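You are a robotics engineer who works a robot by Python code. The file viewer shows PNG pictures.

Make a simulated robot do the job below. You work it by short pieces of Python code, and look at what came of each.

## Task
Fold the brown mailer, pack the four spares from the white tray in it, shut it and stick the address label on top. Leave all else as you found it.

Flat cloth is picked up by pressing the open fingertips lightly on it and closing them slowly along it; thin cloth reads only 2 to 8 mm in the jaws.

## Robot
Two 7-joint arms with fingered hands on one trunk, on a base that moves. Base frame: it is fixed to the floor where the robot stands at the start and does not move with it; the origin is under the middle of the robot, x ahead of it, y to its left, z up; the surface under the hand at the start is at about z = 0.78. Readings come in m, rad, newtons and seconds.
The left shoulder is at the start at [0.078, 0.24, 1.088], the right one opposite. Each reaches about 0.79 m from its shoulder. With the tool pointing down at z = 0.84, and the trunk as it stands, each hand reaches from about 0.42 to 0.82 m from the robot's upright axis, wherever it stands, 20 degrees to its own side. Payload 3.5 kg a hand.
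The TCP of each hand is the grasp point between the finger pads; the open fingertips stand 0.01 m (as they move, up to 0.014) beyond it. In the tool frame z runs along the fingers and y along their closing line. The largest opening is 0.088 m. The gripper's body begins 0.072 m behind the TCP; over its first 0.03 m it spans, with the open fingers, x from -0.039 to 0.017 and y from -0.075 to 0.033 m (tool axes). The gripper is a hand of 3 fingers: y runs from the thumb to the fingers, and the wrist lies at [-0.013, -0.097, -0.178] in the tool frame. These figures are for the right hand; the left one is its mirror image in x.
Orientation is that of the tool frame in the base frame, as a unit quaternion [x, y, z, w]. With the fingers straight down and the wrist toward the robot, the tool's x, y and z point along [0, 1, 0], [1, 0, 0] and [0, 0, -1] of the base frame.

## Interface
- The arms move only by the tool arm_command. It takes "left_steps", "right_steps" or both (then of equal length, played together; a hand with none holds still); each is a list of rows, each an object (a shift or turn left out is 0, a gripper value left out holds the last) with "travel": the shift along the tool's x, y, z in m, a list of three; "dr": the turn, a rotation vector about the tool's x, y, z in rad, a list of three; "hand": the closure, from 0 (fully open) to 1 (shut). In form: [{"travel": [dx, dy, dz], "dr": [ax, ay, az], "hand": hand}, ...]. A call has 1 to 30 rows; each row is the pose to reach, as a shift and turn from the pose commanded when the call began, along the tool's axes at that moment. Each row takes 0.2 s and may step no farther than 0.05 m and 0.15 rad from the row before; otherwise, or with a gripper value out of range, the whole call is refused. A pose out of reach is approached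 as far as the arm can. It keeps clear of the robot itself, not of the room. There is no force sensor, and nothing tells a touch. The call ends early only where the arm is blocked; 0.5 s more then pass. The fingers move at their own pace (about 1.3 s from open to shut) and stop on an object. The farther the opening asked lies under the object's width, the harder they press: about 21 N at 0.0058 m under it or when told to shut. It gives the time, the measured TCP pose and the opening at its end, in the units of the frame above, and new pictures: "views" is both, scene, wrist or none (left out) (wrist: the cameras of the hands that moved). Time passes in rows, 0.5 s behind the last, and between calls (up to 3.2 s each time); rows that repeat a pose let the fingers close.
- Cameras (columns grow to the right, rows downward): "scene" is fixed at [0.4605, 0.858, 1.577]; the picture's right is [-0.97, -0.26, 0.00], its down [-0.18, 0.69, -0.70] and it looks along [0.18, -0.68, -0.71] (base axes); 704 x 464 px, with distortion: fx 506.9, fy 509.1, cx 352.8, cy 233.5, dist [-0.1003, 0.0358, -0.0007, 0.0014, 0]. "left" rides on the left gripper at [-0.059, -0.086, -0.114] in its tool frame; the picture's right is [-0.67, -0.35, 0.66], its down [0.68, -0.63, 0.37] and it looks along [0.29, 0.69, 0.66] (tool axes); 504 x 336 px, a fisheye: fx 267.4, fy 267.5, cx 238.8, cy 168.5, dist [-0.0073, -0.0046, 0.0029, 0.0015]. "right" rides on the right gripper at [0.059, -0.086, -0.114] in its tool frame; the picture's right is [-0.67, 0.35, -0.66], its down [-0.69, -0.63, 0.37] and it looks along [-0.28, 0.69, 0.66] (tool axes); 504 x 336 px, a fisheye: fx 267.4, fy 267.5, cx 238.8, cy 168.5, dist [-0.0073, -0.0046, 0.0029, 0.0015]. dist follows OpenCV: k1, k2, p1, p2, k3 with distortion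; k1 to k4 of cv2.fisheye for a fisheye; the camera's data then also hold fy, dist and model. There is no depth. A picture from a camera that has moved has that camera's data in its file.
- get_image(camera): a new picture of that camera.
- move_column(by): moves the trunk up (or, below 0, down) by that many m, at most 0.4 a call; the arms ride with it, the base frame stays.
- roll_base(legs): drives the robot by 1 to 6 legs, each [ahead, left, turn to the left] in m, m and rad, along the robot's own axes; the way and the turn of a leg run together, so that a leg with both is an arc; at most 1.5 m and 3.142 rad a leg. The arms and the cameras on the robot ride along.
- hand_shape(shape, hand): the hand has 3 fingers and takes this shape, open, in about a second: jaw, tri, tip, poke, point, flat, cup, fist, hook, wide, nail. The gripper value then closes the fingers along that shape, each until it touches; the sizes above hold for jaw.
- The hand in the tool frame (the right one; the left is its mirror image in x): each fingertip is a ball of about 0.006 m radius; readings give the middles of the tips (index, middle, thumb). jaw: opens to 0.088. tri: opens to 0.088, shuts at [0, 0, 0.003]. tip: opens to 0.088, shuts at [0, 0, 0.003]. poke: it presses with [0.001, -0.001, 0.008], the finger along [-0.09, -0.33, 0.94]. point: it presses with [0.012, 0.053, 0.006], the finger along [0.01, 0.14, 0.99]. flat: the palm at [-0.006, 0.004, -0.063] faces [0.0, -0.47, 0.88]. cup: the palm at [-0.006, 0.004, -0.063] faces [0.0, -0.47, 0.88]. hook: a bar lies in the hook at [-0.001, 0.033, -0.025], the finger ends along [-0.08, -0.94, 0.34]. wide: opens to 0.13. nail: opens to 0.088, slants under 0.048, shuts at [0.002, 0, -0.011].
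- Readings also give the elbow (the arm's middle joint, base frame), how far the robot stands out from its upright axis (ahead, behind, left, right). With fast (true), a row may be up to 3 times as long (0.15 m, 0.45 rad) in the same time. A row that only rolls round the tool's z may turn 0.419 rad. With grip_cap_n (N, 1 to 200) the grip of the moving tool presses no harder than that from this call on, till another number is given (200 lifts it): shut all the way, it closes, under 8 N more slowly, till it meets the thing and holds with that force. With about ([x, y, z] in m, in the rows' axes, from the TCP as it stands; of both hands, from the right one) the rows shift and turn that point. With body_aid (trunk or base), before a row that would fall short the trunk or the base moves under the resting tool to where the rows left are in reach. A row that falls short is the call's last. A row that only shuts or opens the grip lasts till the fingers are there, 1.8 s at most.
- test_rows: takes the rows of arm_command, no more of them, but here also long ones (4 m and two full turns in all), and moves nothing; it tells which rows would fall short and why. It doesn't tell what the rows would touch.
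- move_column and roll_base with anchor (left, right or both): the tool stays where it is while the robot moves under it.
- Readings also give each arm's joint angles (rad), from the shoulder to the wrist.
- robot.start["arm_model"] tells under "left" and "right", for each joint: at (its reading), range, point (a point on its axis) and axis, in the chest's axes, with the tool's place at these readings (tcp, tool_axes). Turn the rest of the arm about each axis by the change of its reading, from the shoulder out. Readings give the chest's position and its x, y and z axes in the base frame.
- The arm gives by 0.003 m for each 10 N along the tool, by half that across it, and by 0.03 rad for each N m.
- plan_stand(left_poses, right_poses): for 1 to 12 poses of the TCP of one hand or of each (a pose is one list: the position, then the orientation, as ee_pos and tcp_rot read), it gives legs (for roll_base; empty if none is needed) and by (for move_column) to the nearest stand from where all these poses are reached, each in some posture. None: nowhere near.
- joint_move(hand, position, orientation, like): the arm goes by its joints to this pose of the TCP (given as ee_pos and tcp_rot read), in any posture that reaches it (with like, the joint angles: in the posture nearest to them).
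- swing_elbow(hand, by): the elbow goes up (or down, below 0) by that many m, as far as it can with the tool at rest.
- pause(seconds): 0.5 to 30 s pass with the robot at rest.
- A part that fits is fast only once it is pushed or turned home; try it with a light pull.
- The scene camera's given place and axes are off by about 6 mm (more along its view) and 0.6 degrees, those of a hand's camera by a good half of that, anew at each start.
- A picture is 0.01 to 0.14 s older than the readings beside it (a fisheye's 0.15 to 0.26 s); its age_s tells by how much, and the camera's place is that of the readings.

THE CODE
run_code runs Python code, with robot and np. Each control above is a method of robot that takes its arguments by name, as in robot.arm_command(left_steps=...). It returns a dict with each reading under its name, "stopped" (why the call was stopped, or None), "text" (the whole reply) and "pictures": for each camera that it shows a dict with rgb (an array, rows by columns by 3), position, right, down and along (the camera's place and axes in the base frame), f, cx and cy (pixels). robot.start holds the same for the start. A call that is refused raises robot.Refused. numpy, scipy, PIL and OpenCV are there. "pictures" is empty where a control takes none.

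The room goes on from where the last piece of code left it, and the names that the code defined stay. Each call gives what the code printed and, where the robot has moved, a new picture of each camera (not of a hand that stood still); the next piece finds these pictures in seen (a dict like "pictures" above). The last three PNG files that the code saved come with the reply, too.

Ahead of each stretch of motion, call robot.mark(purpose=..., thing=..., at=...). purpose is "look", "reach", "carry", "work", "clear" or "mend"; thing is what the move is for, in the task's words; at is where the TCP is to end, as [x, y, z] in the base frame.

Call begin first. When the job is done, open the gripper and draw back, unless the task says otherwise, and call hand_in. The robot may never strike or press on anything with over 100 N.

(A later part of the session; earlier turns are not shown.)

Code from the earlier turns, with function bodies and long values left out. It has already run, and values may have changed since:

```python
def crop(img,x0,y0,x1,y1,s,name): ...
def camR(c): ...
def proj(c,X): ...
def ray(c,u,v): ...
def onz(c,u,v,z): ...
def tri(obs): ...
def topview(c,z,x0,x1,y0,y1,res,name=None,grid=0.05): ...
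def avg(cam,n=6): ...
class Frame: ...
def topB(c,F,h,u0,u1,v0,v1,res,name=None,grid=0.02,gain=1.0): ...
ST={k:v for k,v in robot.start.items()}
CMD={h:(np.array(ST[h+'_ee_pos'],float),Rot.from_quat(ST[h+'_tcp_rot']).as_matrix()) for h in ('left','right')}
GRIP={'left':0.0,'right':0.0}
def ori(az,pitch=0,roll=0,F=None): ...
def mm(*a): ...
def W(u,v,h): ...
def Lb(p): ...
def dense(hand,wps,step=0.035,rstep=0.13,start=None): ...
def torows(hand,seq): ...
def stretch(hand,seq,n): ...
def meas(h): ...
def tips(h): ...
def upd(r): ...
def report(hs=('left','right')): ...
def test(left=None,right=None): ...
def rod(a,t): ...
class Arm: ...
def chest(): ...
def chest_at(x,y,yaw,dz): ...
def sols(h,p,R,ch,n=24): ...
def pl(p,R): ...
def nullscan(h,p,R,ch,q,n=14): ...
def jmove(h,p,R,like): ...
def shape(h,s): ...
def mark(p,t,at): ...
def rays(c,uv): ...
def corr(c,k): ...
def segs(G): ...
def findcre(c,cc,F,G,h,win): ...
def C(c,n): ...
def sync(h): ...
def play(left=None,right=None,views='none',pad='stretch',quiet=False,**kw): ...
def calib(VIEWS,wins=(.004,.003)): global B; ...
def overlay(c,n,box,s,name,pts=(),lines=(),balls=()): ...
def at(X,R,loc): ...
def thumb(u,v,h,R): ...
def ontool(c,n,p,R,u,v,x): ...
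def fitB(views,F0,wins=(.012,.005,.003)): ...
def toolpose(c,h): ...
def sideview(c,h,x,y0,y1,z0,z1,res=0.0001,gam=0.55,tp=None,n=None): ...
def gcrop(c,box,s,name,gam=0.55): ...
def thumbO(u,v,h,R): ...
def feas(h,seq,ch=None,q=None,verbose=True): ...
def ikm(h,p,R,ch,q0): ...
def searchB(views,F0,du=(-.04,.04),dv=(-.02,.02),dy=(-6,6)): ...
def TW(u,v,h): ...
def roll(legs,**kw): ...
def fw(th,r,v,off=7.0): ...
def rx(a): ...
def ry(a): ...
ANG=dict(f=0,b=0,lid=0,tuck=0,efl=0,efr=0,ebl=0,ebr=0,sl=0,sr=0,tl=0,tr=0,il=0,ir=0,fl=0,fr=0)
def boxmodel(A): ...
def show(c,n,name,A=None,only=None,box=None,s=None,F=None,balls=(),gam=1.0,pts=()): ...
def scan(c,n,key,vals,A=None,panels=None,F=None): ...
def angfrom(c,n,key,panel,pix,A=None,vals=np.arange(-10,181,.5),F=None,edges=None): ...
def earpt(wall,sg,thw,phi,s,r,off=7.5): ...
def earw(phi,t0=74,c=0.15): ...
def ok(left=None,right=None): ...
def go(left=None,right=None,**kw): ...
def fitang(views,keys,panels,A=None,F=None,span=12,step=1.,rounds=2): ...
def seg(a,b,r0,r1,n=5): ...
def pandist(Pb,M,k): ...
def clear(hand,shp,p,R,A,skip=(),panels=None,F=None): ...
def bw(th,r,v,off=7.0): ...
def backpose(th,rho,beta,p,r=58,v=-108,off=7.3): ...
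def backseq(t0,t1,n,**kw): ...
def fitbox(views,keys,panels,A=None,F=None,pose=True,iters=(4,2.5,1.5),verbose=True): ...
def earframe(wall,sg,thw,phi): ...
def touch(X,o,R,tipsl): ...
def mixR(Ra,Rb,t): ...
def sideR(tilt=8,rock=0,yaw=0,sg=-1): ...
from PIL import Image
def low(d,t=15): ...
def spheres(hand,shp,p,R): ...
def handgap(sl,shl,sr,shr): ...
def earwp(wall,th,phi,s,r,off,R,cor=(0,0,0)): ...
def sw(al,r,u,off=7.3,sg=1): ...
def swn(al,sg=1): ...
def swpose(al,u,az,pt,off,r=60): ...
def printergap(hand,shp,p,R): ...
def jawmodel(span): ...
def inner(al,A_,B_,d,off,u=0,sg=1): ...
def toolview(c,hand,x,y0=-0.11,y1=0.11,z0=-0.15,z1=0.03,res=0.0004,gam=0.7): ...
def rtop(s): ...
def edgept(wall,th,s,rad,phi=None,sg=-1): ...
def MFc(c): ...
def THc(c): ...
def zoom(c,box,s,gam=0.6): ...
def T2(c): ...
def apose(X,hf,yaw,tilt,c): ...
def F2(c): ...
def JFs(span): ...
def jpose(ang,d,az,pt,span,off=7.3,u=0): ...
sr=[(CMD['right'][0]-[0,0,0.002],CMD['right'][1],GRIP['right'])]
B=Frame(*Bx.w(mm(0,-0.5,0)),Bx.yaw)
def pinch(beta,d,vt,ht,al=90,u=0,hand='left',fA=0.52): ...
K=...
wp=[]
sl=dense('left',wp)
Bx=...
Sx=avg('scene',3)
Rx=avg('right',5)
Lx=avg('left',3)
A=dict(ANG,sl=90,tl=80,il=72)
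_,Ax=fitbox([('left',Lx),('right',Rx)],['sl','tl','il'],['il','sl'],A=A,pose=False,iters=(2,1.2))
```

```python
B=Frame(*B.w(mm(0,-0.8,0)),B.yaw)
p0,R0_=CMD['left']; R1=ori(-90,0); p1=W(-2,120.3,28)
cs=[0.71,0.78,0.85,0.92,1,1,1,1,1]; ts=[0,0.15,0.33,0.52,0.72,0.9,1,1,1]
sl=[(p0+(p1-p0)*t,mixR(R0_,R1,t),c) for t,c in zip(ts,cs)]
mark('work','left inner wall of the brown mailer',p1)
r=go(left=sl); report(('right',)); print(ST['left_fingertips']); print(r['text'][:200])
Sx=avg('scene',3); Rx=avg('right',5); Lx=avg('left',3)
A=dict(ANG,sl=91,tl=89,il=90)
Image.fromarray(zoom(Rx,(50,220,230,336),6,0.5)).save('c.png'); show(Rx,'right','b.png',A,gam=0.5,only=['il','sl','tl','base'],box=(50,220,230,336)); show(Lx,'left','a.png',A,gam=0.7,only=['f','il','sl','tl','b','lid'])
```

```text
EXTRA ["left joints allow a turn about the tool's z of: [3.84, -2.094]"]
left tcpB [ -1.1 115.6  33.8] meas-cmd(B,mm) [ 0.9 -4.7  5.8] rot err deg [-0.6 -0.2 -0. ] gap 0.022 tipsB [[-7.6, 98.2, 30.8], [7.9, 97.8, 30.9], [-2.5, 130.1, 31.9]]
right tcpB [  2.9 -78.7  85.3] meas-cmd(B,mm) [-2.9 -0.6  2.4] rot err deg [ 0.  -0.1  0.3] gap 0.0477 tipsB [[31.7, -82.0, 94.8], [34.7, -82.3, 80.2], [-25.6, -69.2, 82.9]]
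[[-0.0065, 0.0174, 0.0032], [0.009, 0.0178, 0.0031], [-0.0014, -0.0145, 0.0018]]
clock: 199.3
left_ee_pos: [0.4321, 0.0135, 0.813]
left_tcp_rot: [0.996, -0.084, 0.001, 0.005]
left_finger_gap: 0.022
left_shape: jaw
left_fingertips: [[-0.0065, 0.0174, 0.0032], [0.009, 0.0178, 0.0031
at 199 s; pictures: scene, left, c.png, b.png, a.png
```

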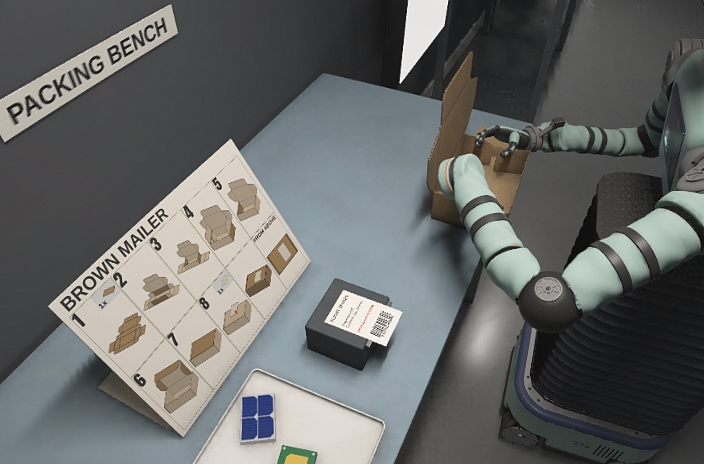

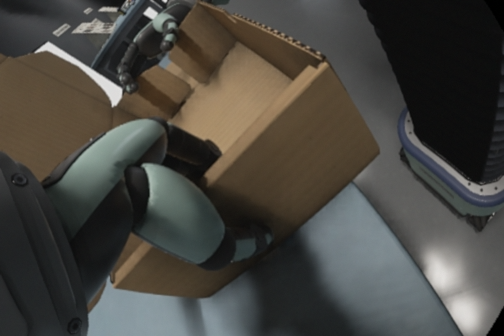

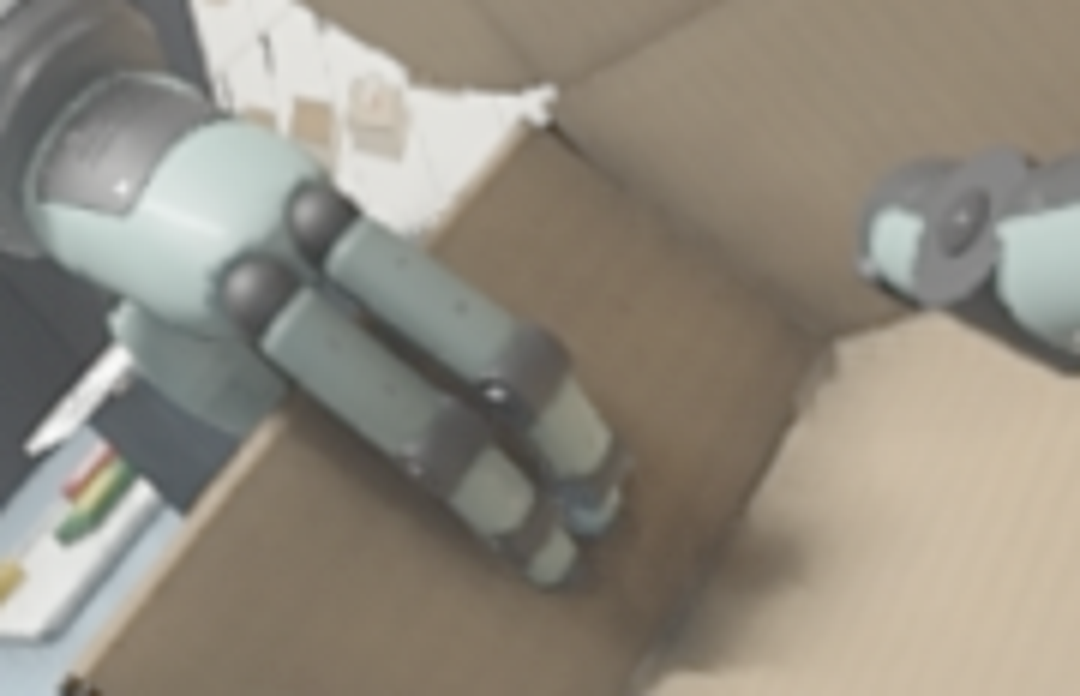

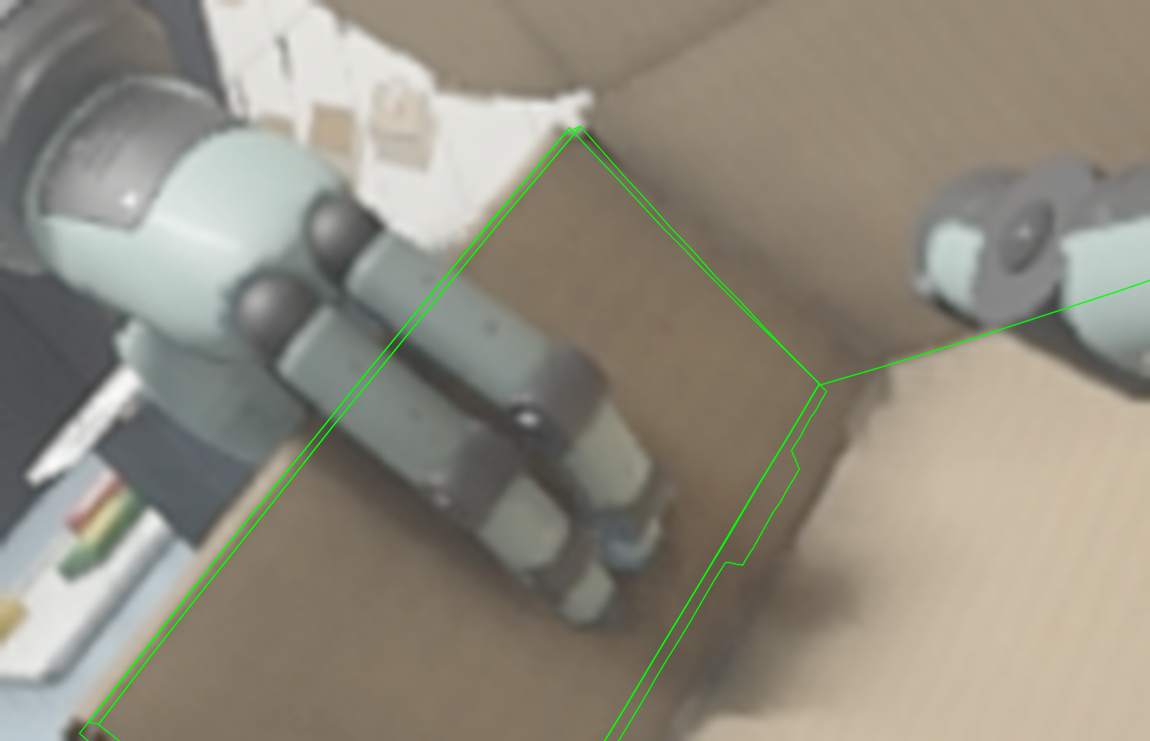

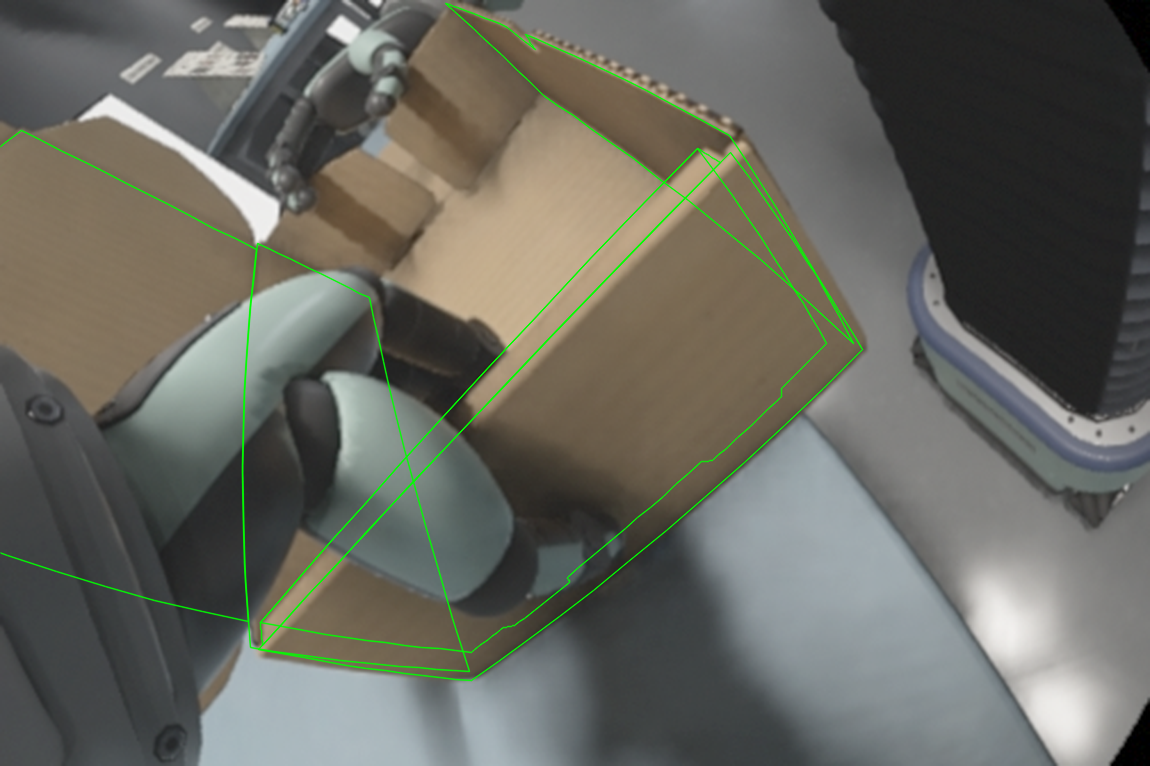

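```python
sl=[]
for v,h,pt in[(117,32,0),(116.5,35,2),(117,36,6),(118,36.5,10),(119,36.5,13),(119.5,36.5,15),(119.5,36.5,15)]:
    sl.append((W(-1.5,v,h),ori(-90,pt),1))
mark('work','left inner wall of the brown mailer',sl[-1][0])
r=go(left=sl); report(('right',)); print(ST['left_fingertips'])
Sx=avg('scene',3); Rx=avg('right',5); Lx=avg('left',3)
Image.fromarray(zoom(Rx,(50,220,230,336),6,0.5)).save('c.png'); show(Rx,'right','b.png',A,gam=0.5,only=['il','sl','tl','base'],box=(50,220,230,336)); show(Lx,'left','a.png',A,gam=0.7,only=['f','il','sl','tl','b','lid'])
```

```text
EXTRA ["left joints allow a turn about the tool's z of: [3.665, -2.269]"]
left tcpB [ -1.9 120.8  36.8] meas-cmd(B,mm) [-0.4  1.3  0.3] rot err deg [ 0.  -0.1  0. ] gap 0.0131 tipsB [[-5.7, 111.0, 37.1], [8.2, 110.9, 37.5], [-1.4, 126.9, 35.0]]
right tcpB [  3.2 -77.5  84.9] meas-cmd(B,mm) [-2.6  0.6  2. ] rot err deg [-0.1 -0.3  0.3] gap 0.048 tipsB [[31.9, -80.8, 94.5], [34.1, -80.9, 80.6], [-25.4, -68.0, 82.4]]
[[-0.0038, 0.0096, 0.0023], [0.0101, 0.0098, 0.0019], [0.0005, -0.0063, 0.0002]]
at 201 s; pictures: scene, left, c.png, b.png, a.png
```

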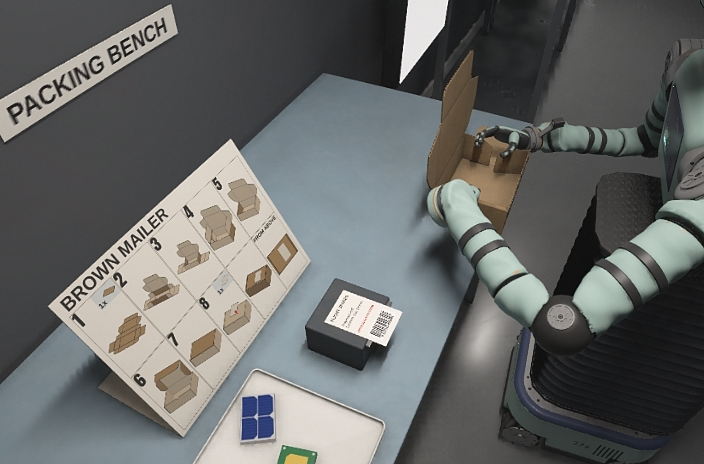

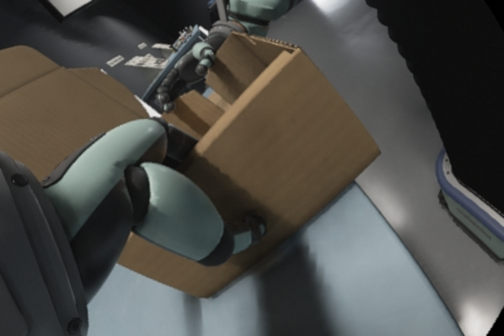

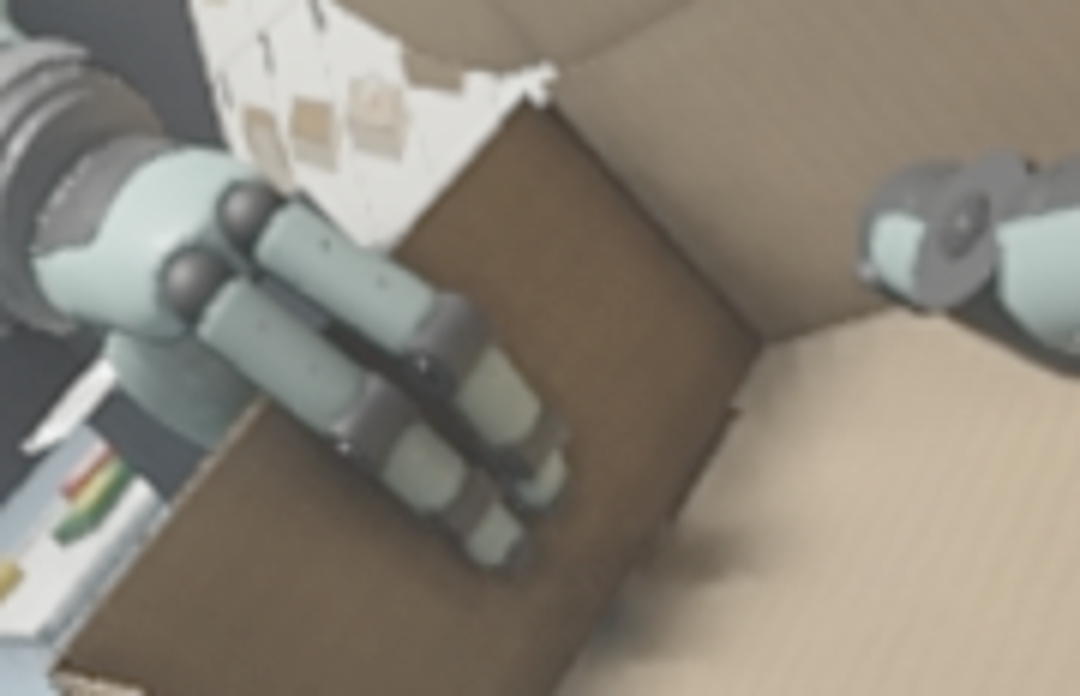

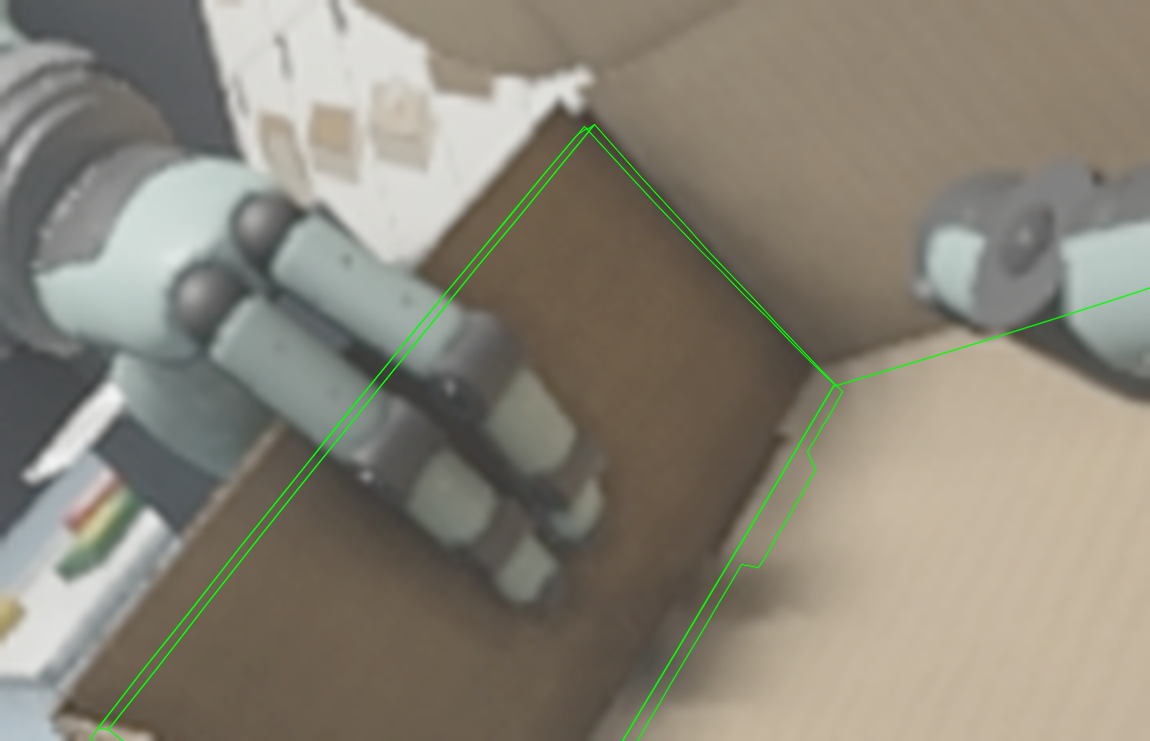

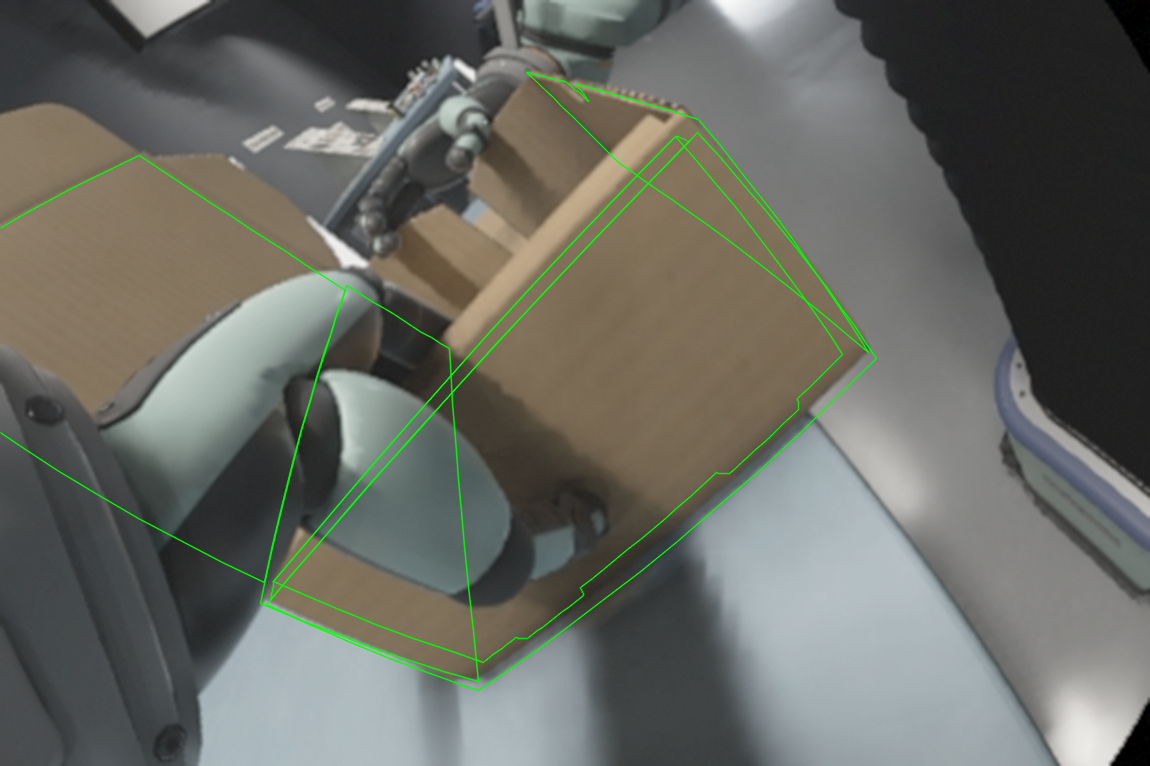

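```python
sl=[]
for v,h,pt in[(119.5,33,12),(119.5,31,7),(119.5,29.5,2),(119.5,28.5,-3),(119.5,27.5,-7),(119.5,27,-9)]:
    sl.append((W(-1.5,v,h),ori(-90,pt),1))
mark('work','left inner wall of the brown mailer, tabs into their slots',sl[-1][0])
r=go(left=sl); report(('right',)); print(ST['left_fingertips']); print([l for l in r['text'].split('\n') if 'click' in l or 'sound' in l or 'hear' in l])
Sx=avg('scene',3); Rx=avg('right',5); Lx=avg('left',3)
Image.fromarray(zoom(Rx,(50,220,230,336),6,0.5)).save('c.png'); show(Rx,'right','b.png',A,gam=0.5,only=['il','sl','tl','base'],box=(50,220,230,336)); show(Lx,'left','a.png',A,gam=0.7,only=['f','sl','tl','b'])
```

```text
EXTRA ["left joints allow a turn about the tool's z of: [4.014, -1.92]"]
left tcpB [ -0.2 116.9  31.6] meas-cmd(B,mm) [ 1.3 -2.6  4.6] rot err deg [-0.6 -0.2 -0. ] gap 0.0117 tipsB [[-4.2, 109.3, 29.5], [7.9, 109.6, 28.8], [-0.5, 124.9, 32.0]]
right tcpB [  2.8 -78.   84.8] meas-cmd(B,mm) [-3.   0.1  1.9] rot err deg [-0.  -0.2  0.3] gap 0.0477 tipsB [[31.5, -81.3, 94.3], [33.7, -81.4, 80.5], [-25.7, -68.4, 82.4]]
[[-0.004, 0.0078, 0.001], [0.0081, 0.0076, 0.0017], [-0.0003, -0.008, 0.0008]]
[]
at 203 s; pictures: scene, left, c.png, b.png, a.png
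```

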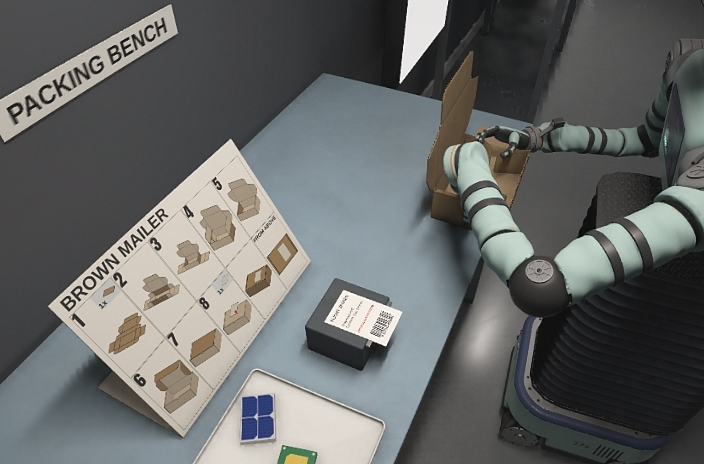

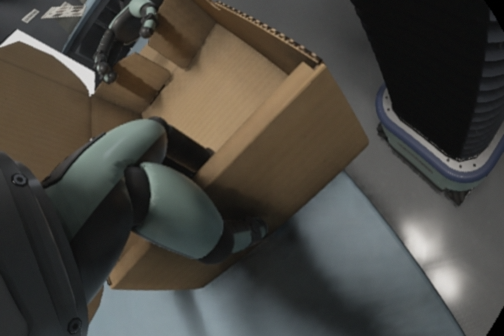

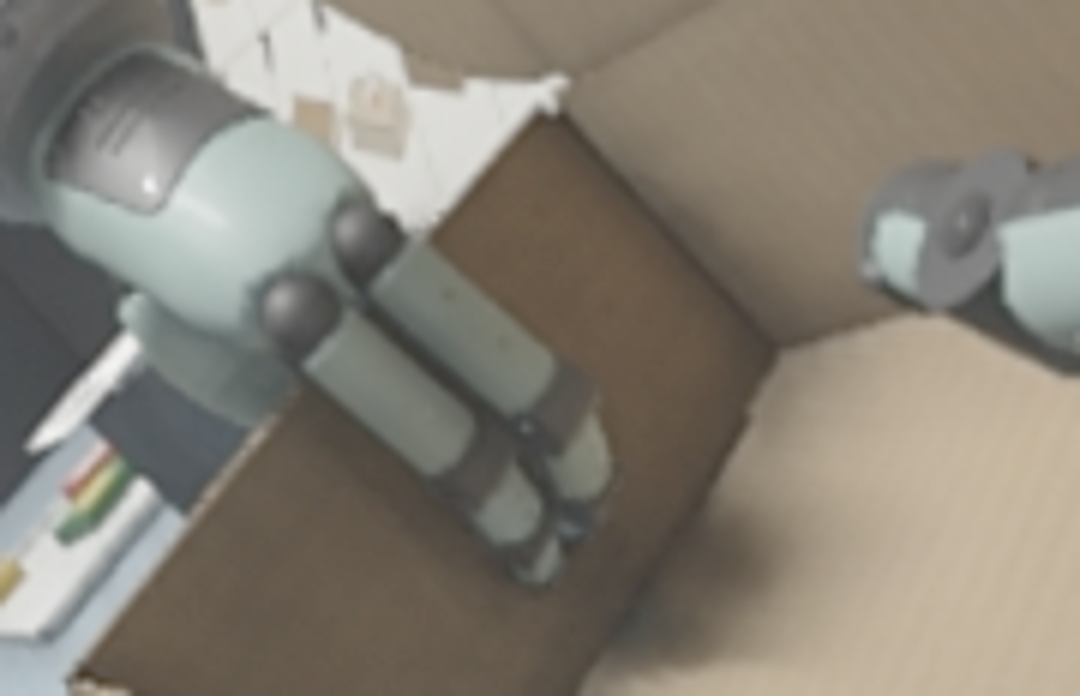

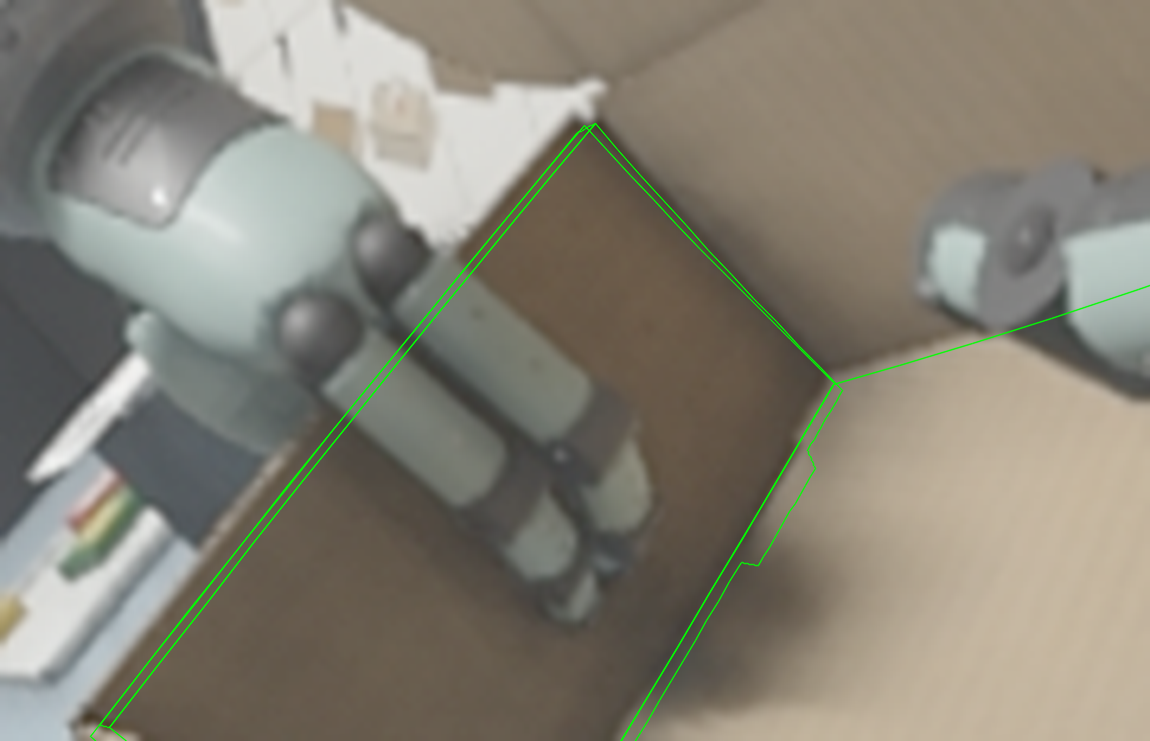

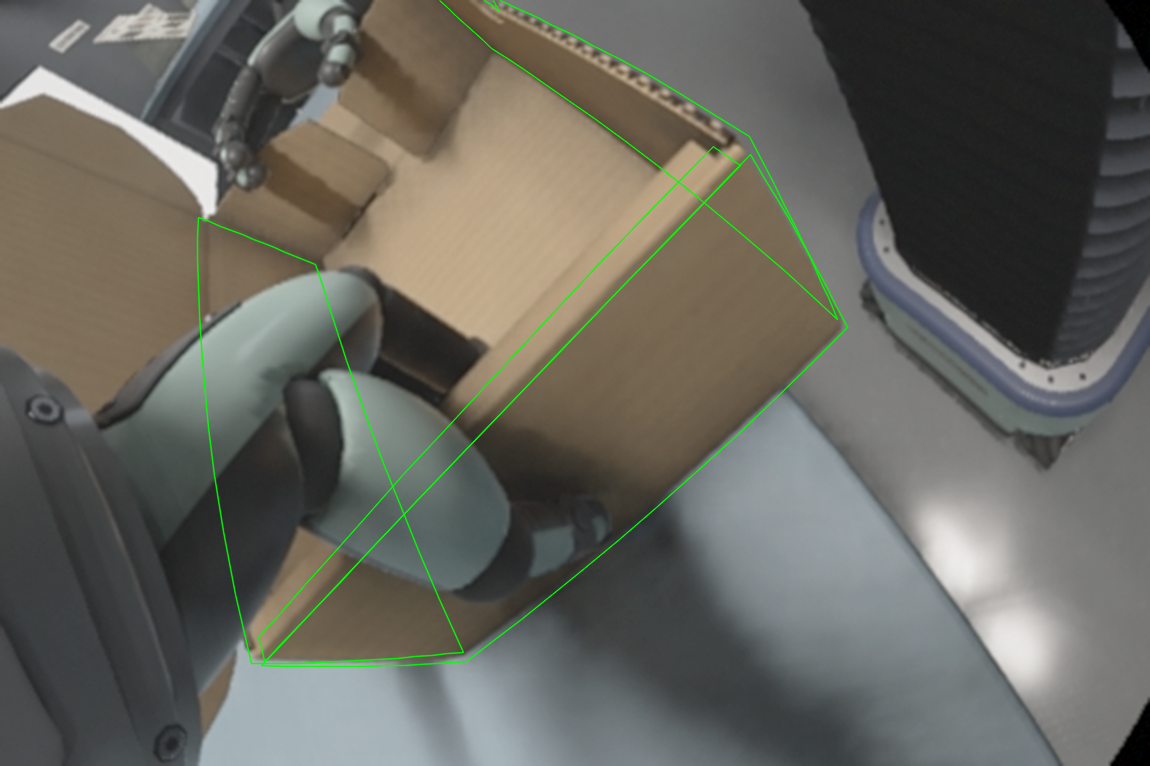

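```python
sl=[]
for v,h,pt in[(120,28,-6),(120,26,-2),(120.5,23.5,2),(121,21,5),(121.5,18.5,6),(122,16.5,6),(122.5,15,6),(122.5,15,6)]:
    sl.append((W(-2,v,h),ori(-90,pt),1))
mark('work','left inner wall of the brown mailer, tabs into their slots',sl[-1][0])
r=go(left=sl,grip_cap_n=10); report(('right',)); print(ST['left_fingertips']); print(r.keys())
Sx=avg('scene',3); Rx=avg('right',5); Lx=avg('left',3)
Image.fromarray(zoom(Rx,(50,220,230,336),6,0.5)).save('c.png'); show(Rx,'right','b.png',A,gam=0.5,only=['il','sl','tl','base'],box=(50,220,230,336)); show(Lx,'left','a.png',A,gam=0.7,only=['f','sl','tl','b'])
```

```text
EXTRA ["left joints allow a turn about the tool's z of: [3.84, -2.269]"]
left tcpB [ -1.8 120.1  20.2] meas-cmd(B,mm) [ 0.2 -2.4  5.2] rot err deg [ 0.  -0.3 -0.1] gap 0.0136 tipsB [[-5.9, 109.9, 19.0], [8.4, 109.0, 20.1], [-1.4, 126.2, 18.9]]
right tcpB [  2.7 -77.6  86.1] meas-cmd(B,mm) [-3.1  0.5  3.2] rot err deg [-0.  -0.2  0.3] gap 0.0478 tipsB [[31.4, -80.9, 95.6], [33.6, -81.0, 81.8], [-25.9, -68.1, 83.7]]
[[-0.0041, 0.01, 0.0022], [0.0102, 0.011, 0.0013], [0.0003, -0.0062, 0.0007]]
dict_keys(['stopped', 'text', 'clock', 'left_ee_pos', 'left_tcp_rot', 'left_finger_gap', 'left_shape', 'left_fingertips', 'left_joint angles', 'left_elbow', 'right_ee_pos', 'right_tcp_rot', 'right_finger_gap', 'right_shape', 'right_fingertips', 'right_joint angles', 'right_elbow', "left joints allow a turn about the tool's z of", 'trunk travel left (down, up)', 'robot x, y, heading', 'stands out', 'chest position', 'chest axes', 'pictures'])
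at 205 s; pictures: scene, left, c.png, b.png, a.png
```

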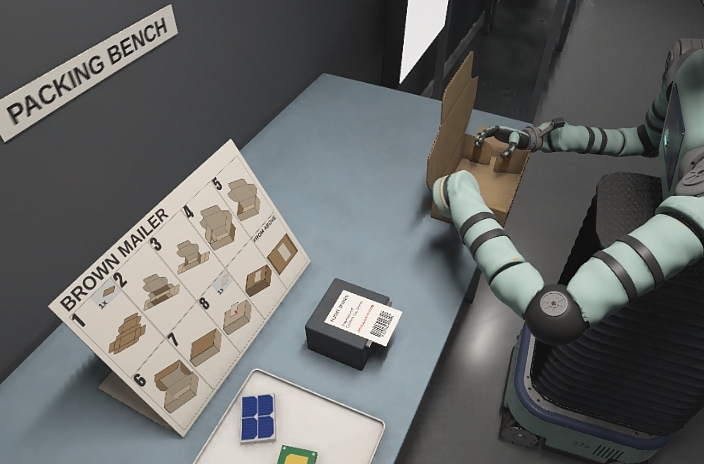

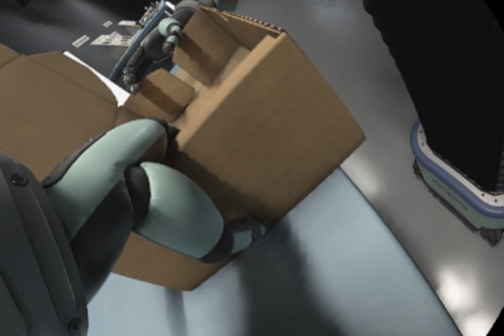

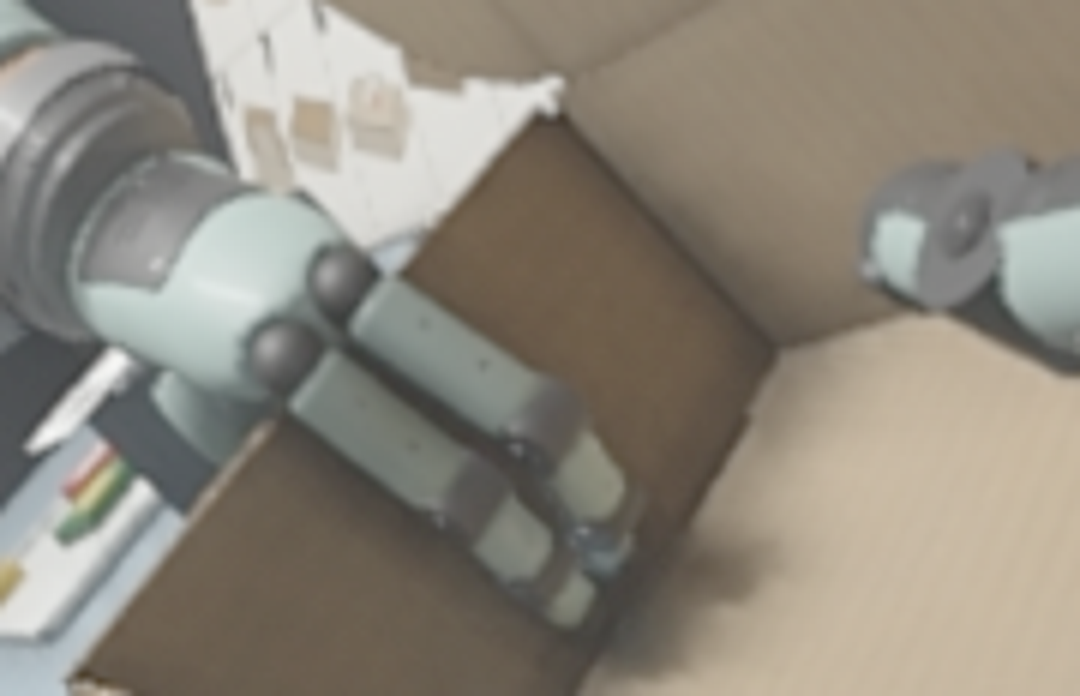

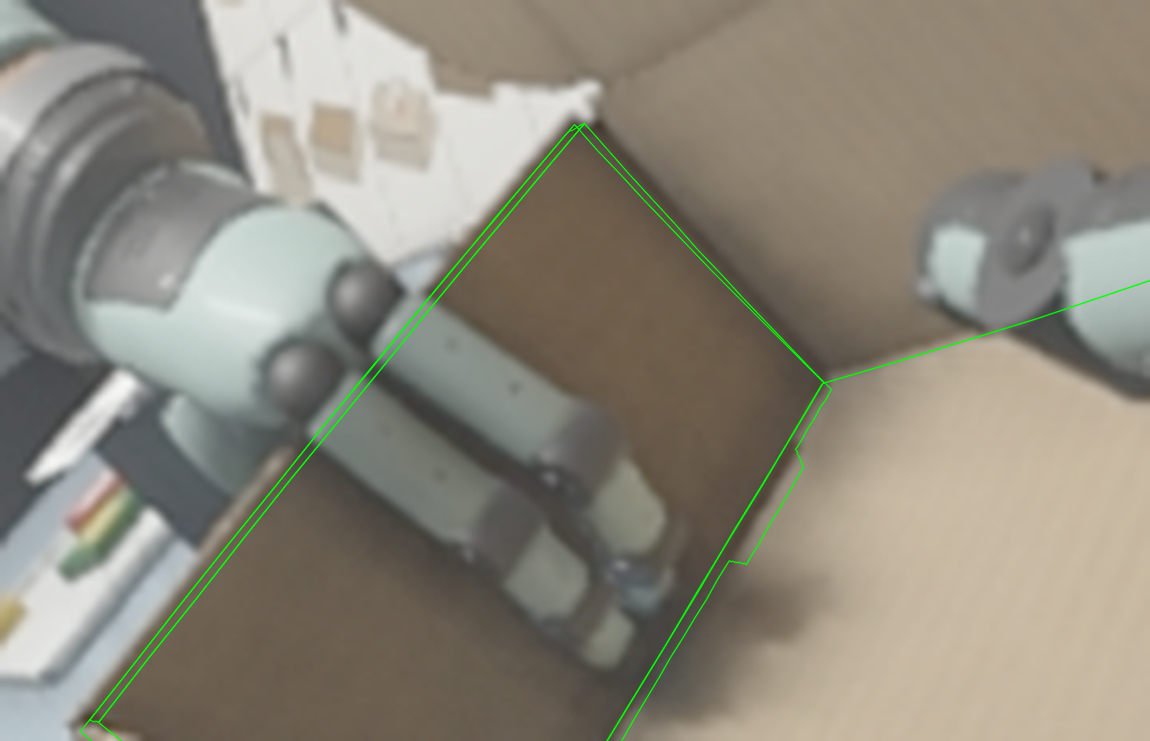

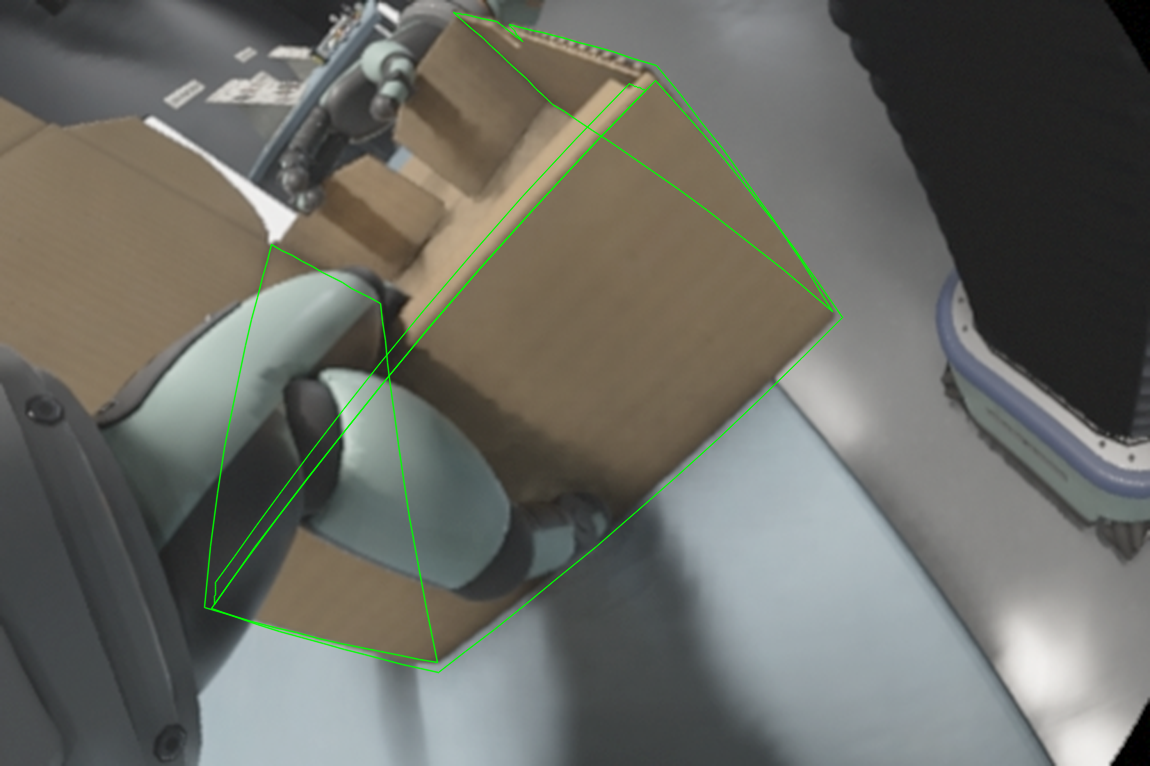

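```python
Rprev,Lprev=Rx,Lx
p0,R0_=CMD['left']
sl=[(p0,R0_,0.74)]*2
mark('work','left inner wall of the brown mailer, checking the tabs',p0)
r=go(left=sl); report(('right',)); print(ST['left_fingertips'])
Sx=avg('scene',3); Rx=avg('right',5); Lx=avg('left',3)
Image.fromarray(zoom(Rx,(50,220,230,336),6,0.5)).save('c.png'); Image.fromarray(np.hstack([zoom(Lprev,(220,0,320,100),6,0.7),zoom(Lx,(220,0,320,100),6,0.7)])).save('b.png'); show(Lx,'left','a.png',A,gam=0.7,only=['f','sl','tl','b'])
```

```text
EXTRA ["left joints allow a turn about the tool's z of: [3.84, -2.269]"]
left tcpB [ -1.8 120.7  18.9] meas-cmd(B,mm) [ 0.2 -1.8  3.9] rot err deg [ 0.2 -0.3 -0.1] gap 0.0215 tipsB [[-6.8, 103.5, 16.5], [8.0, 103.6, 17.4], [-2.9, 138.6, 14.4]]
right tcpB [  2.6 -77.5  86.1] meas-cmd(B,mm) [-3.2  0.6  3.2] rot err deg [-0.  -0.2  0.3] gap 0.0478 tipsB [[31.4, -80.8, 95.6], [33.5, -80.9, 81.8], [-25.9, -68.0, 83.7]]
[[-0.005, 0.0168, 0.0041], [0.0098, 0.0168, 0.0033], [-0.0012, -0.0183, 0.0026]]
at 206 s; pictures: scene, left, c.png, b.png, a.png
```

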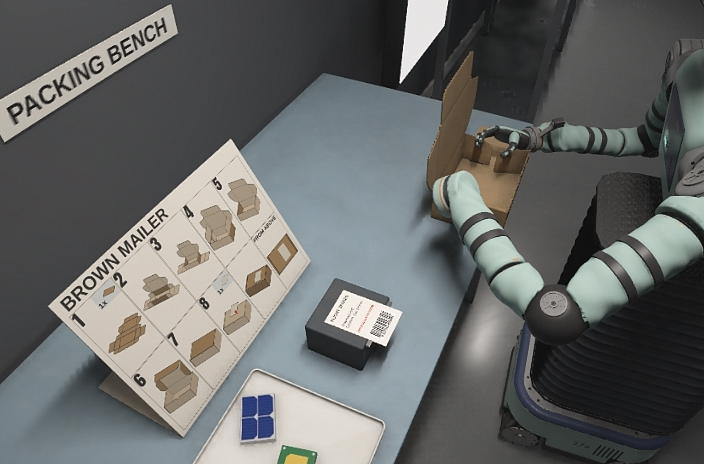

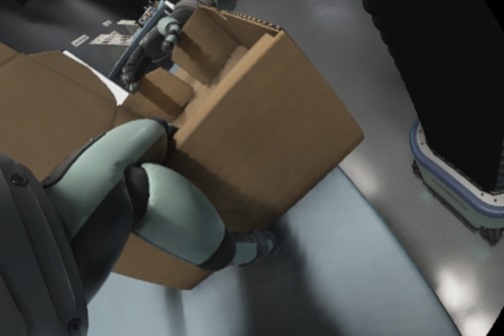

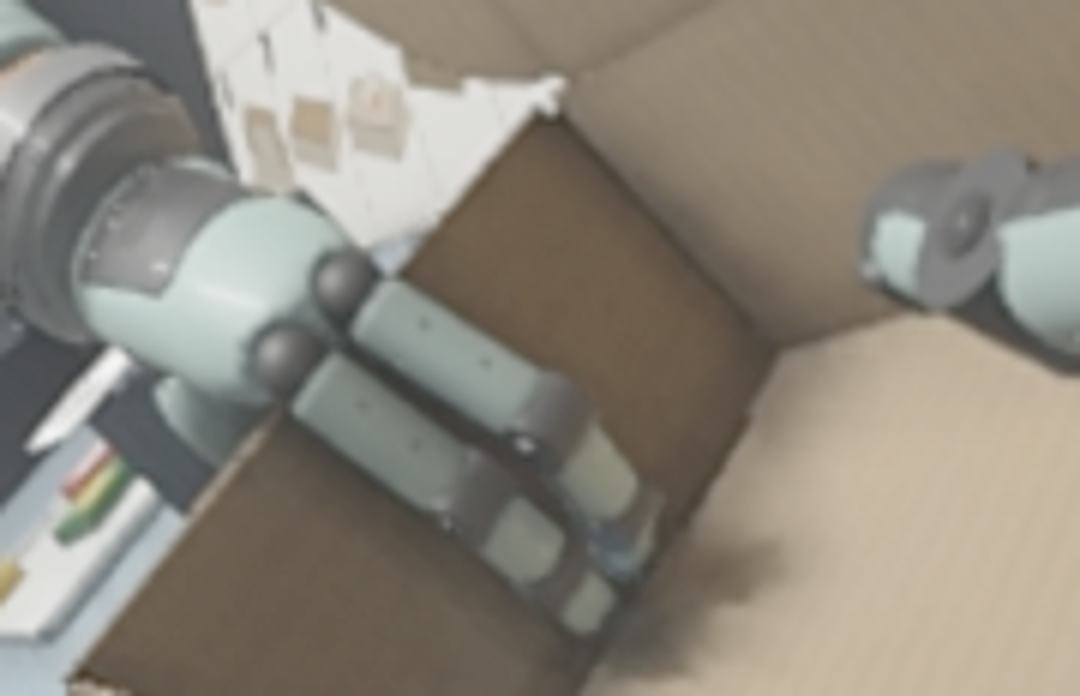

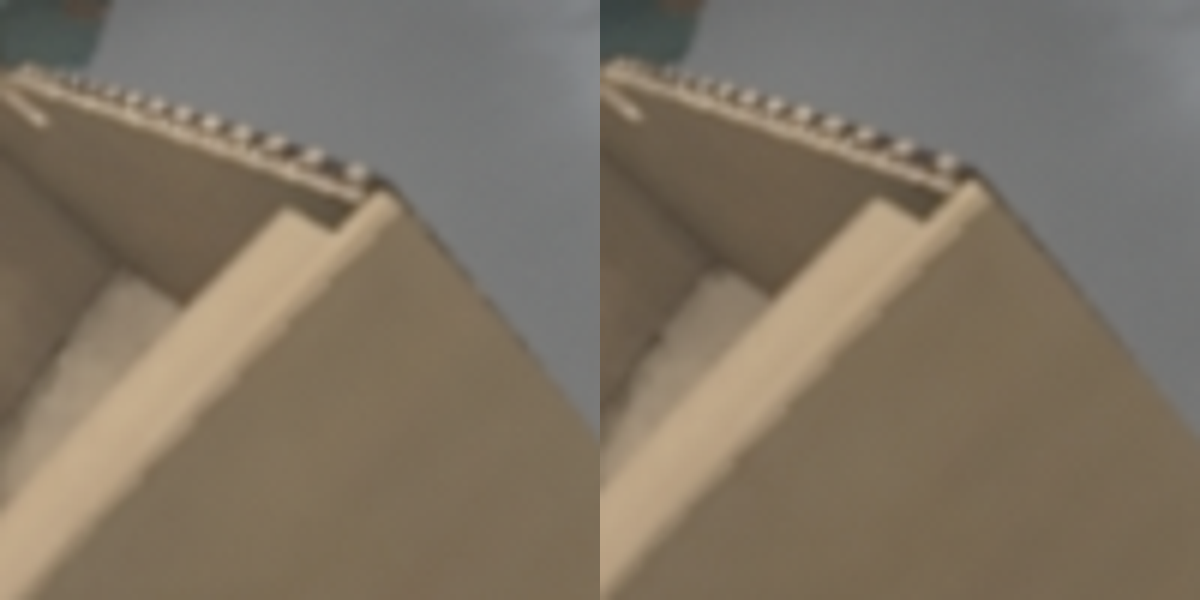

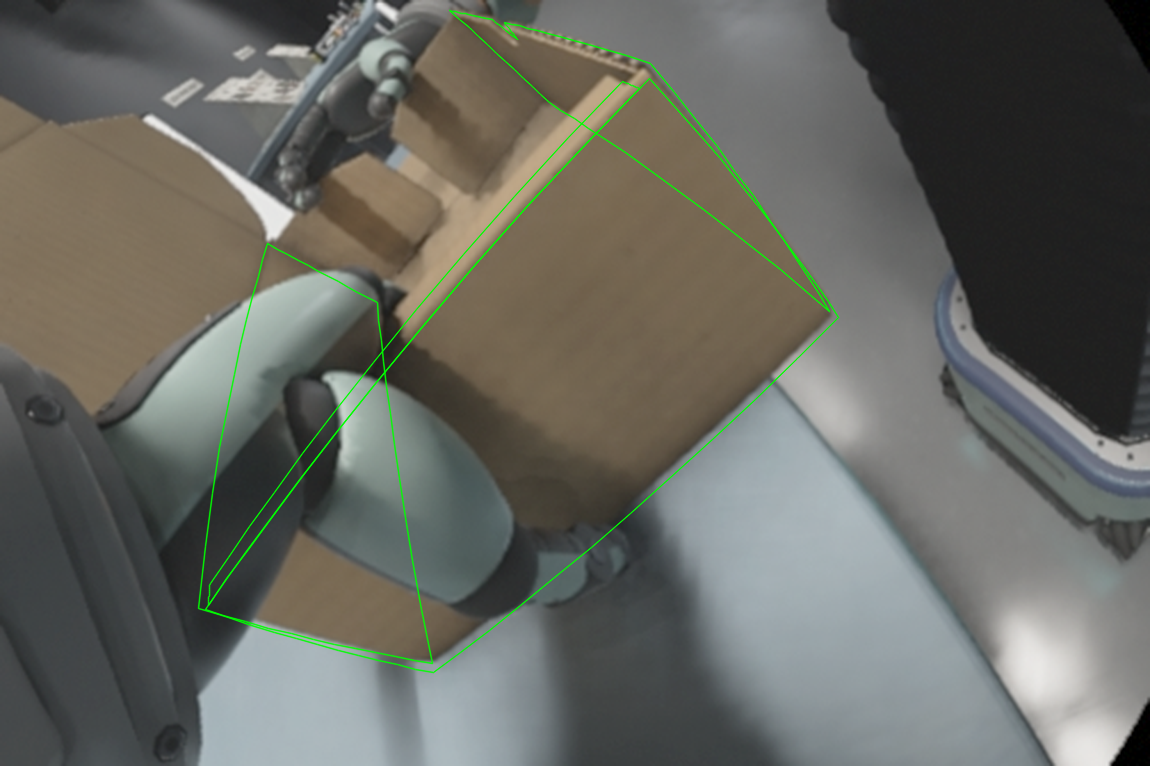

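```python
Rprev,Lprev=avg('right',12),avg('left',8)
sl=dense('left',[(W(-2,120,24),ori(-90,5),0.74,0.006),(W(-2,119.5,42),ori(-90,2),0.74,0.01)])
mark('clear','left side wall of the brown mailer',sl[-1][0])
r=go(left=sl,grip_cap_n=200); report(('right',)); print(ST['left_fingertips'])
Sx=avg('scene',3); Rx=avg('right',12); Lx=avg('left',8)
Image.fromarray(np.hstack([zoom(Rprev,(125,225,205,336),7,0.5),zoom(Rx,(125,225,205,336),7,0.5)])).save('c.png'); Image.fromarray(np.hstack([zoom(Lprev,(220,0,320,100),6,0.7),zoom(Lx,(250,30,350,130),6,0.7)])).save('b.png'); show(Lx,'left','a.png',A,gam=0.7,only=['f','sl','tl','b'])
```

```text
EXTRA ["left joints allow a turn about the tool's z of: [3.84, -2.094]"]
left tcpB [ -1.7 117.5  41. ] meas-cmd(B,mm) [ 0.3 -2.  -1. ] rot err deg [ 0.1 -0.2 -0. ] gap 0.0222 tipsB [[-6.7, 100.6, 37.5], [8.1, 100.6, 38.3], [-1.4, 135.2, 38.3]]
right tcpB [  2.8 -77.3  86.2] meas-cmd(B,mm) [-3.   0.8  3.3] rot err deg [-0.  -0.2  0.3] gap 0.0478 tipsB [[31.5, -80.6, 95.7], [33.7, -80.7, 81.9], [-25.8, -67.7, 83.8]]
[[-0.005, 0.0168, 0.0041], [0.0098, 0.0168, 0.0033], [0.0003, -0.0178, 0.0021]]
at 207 s; pictures: scene, left, c.png, b.png, a.png
```

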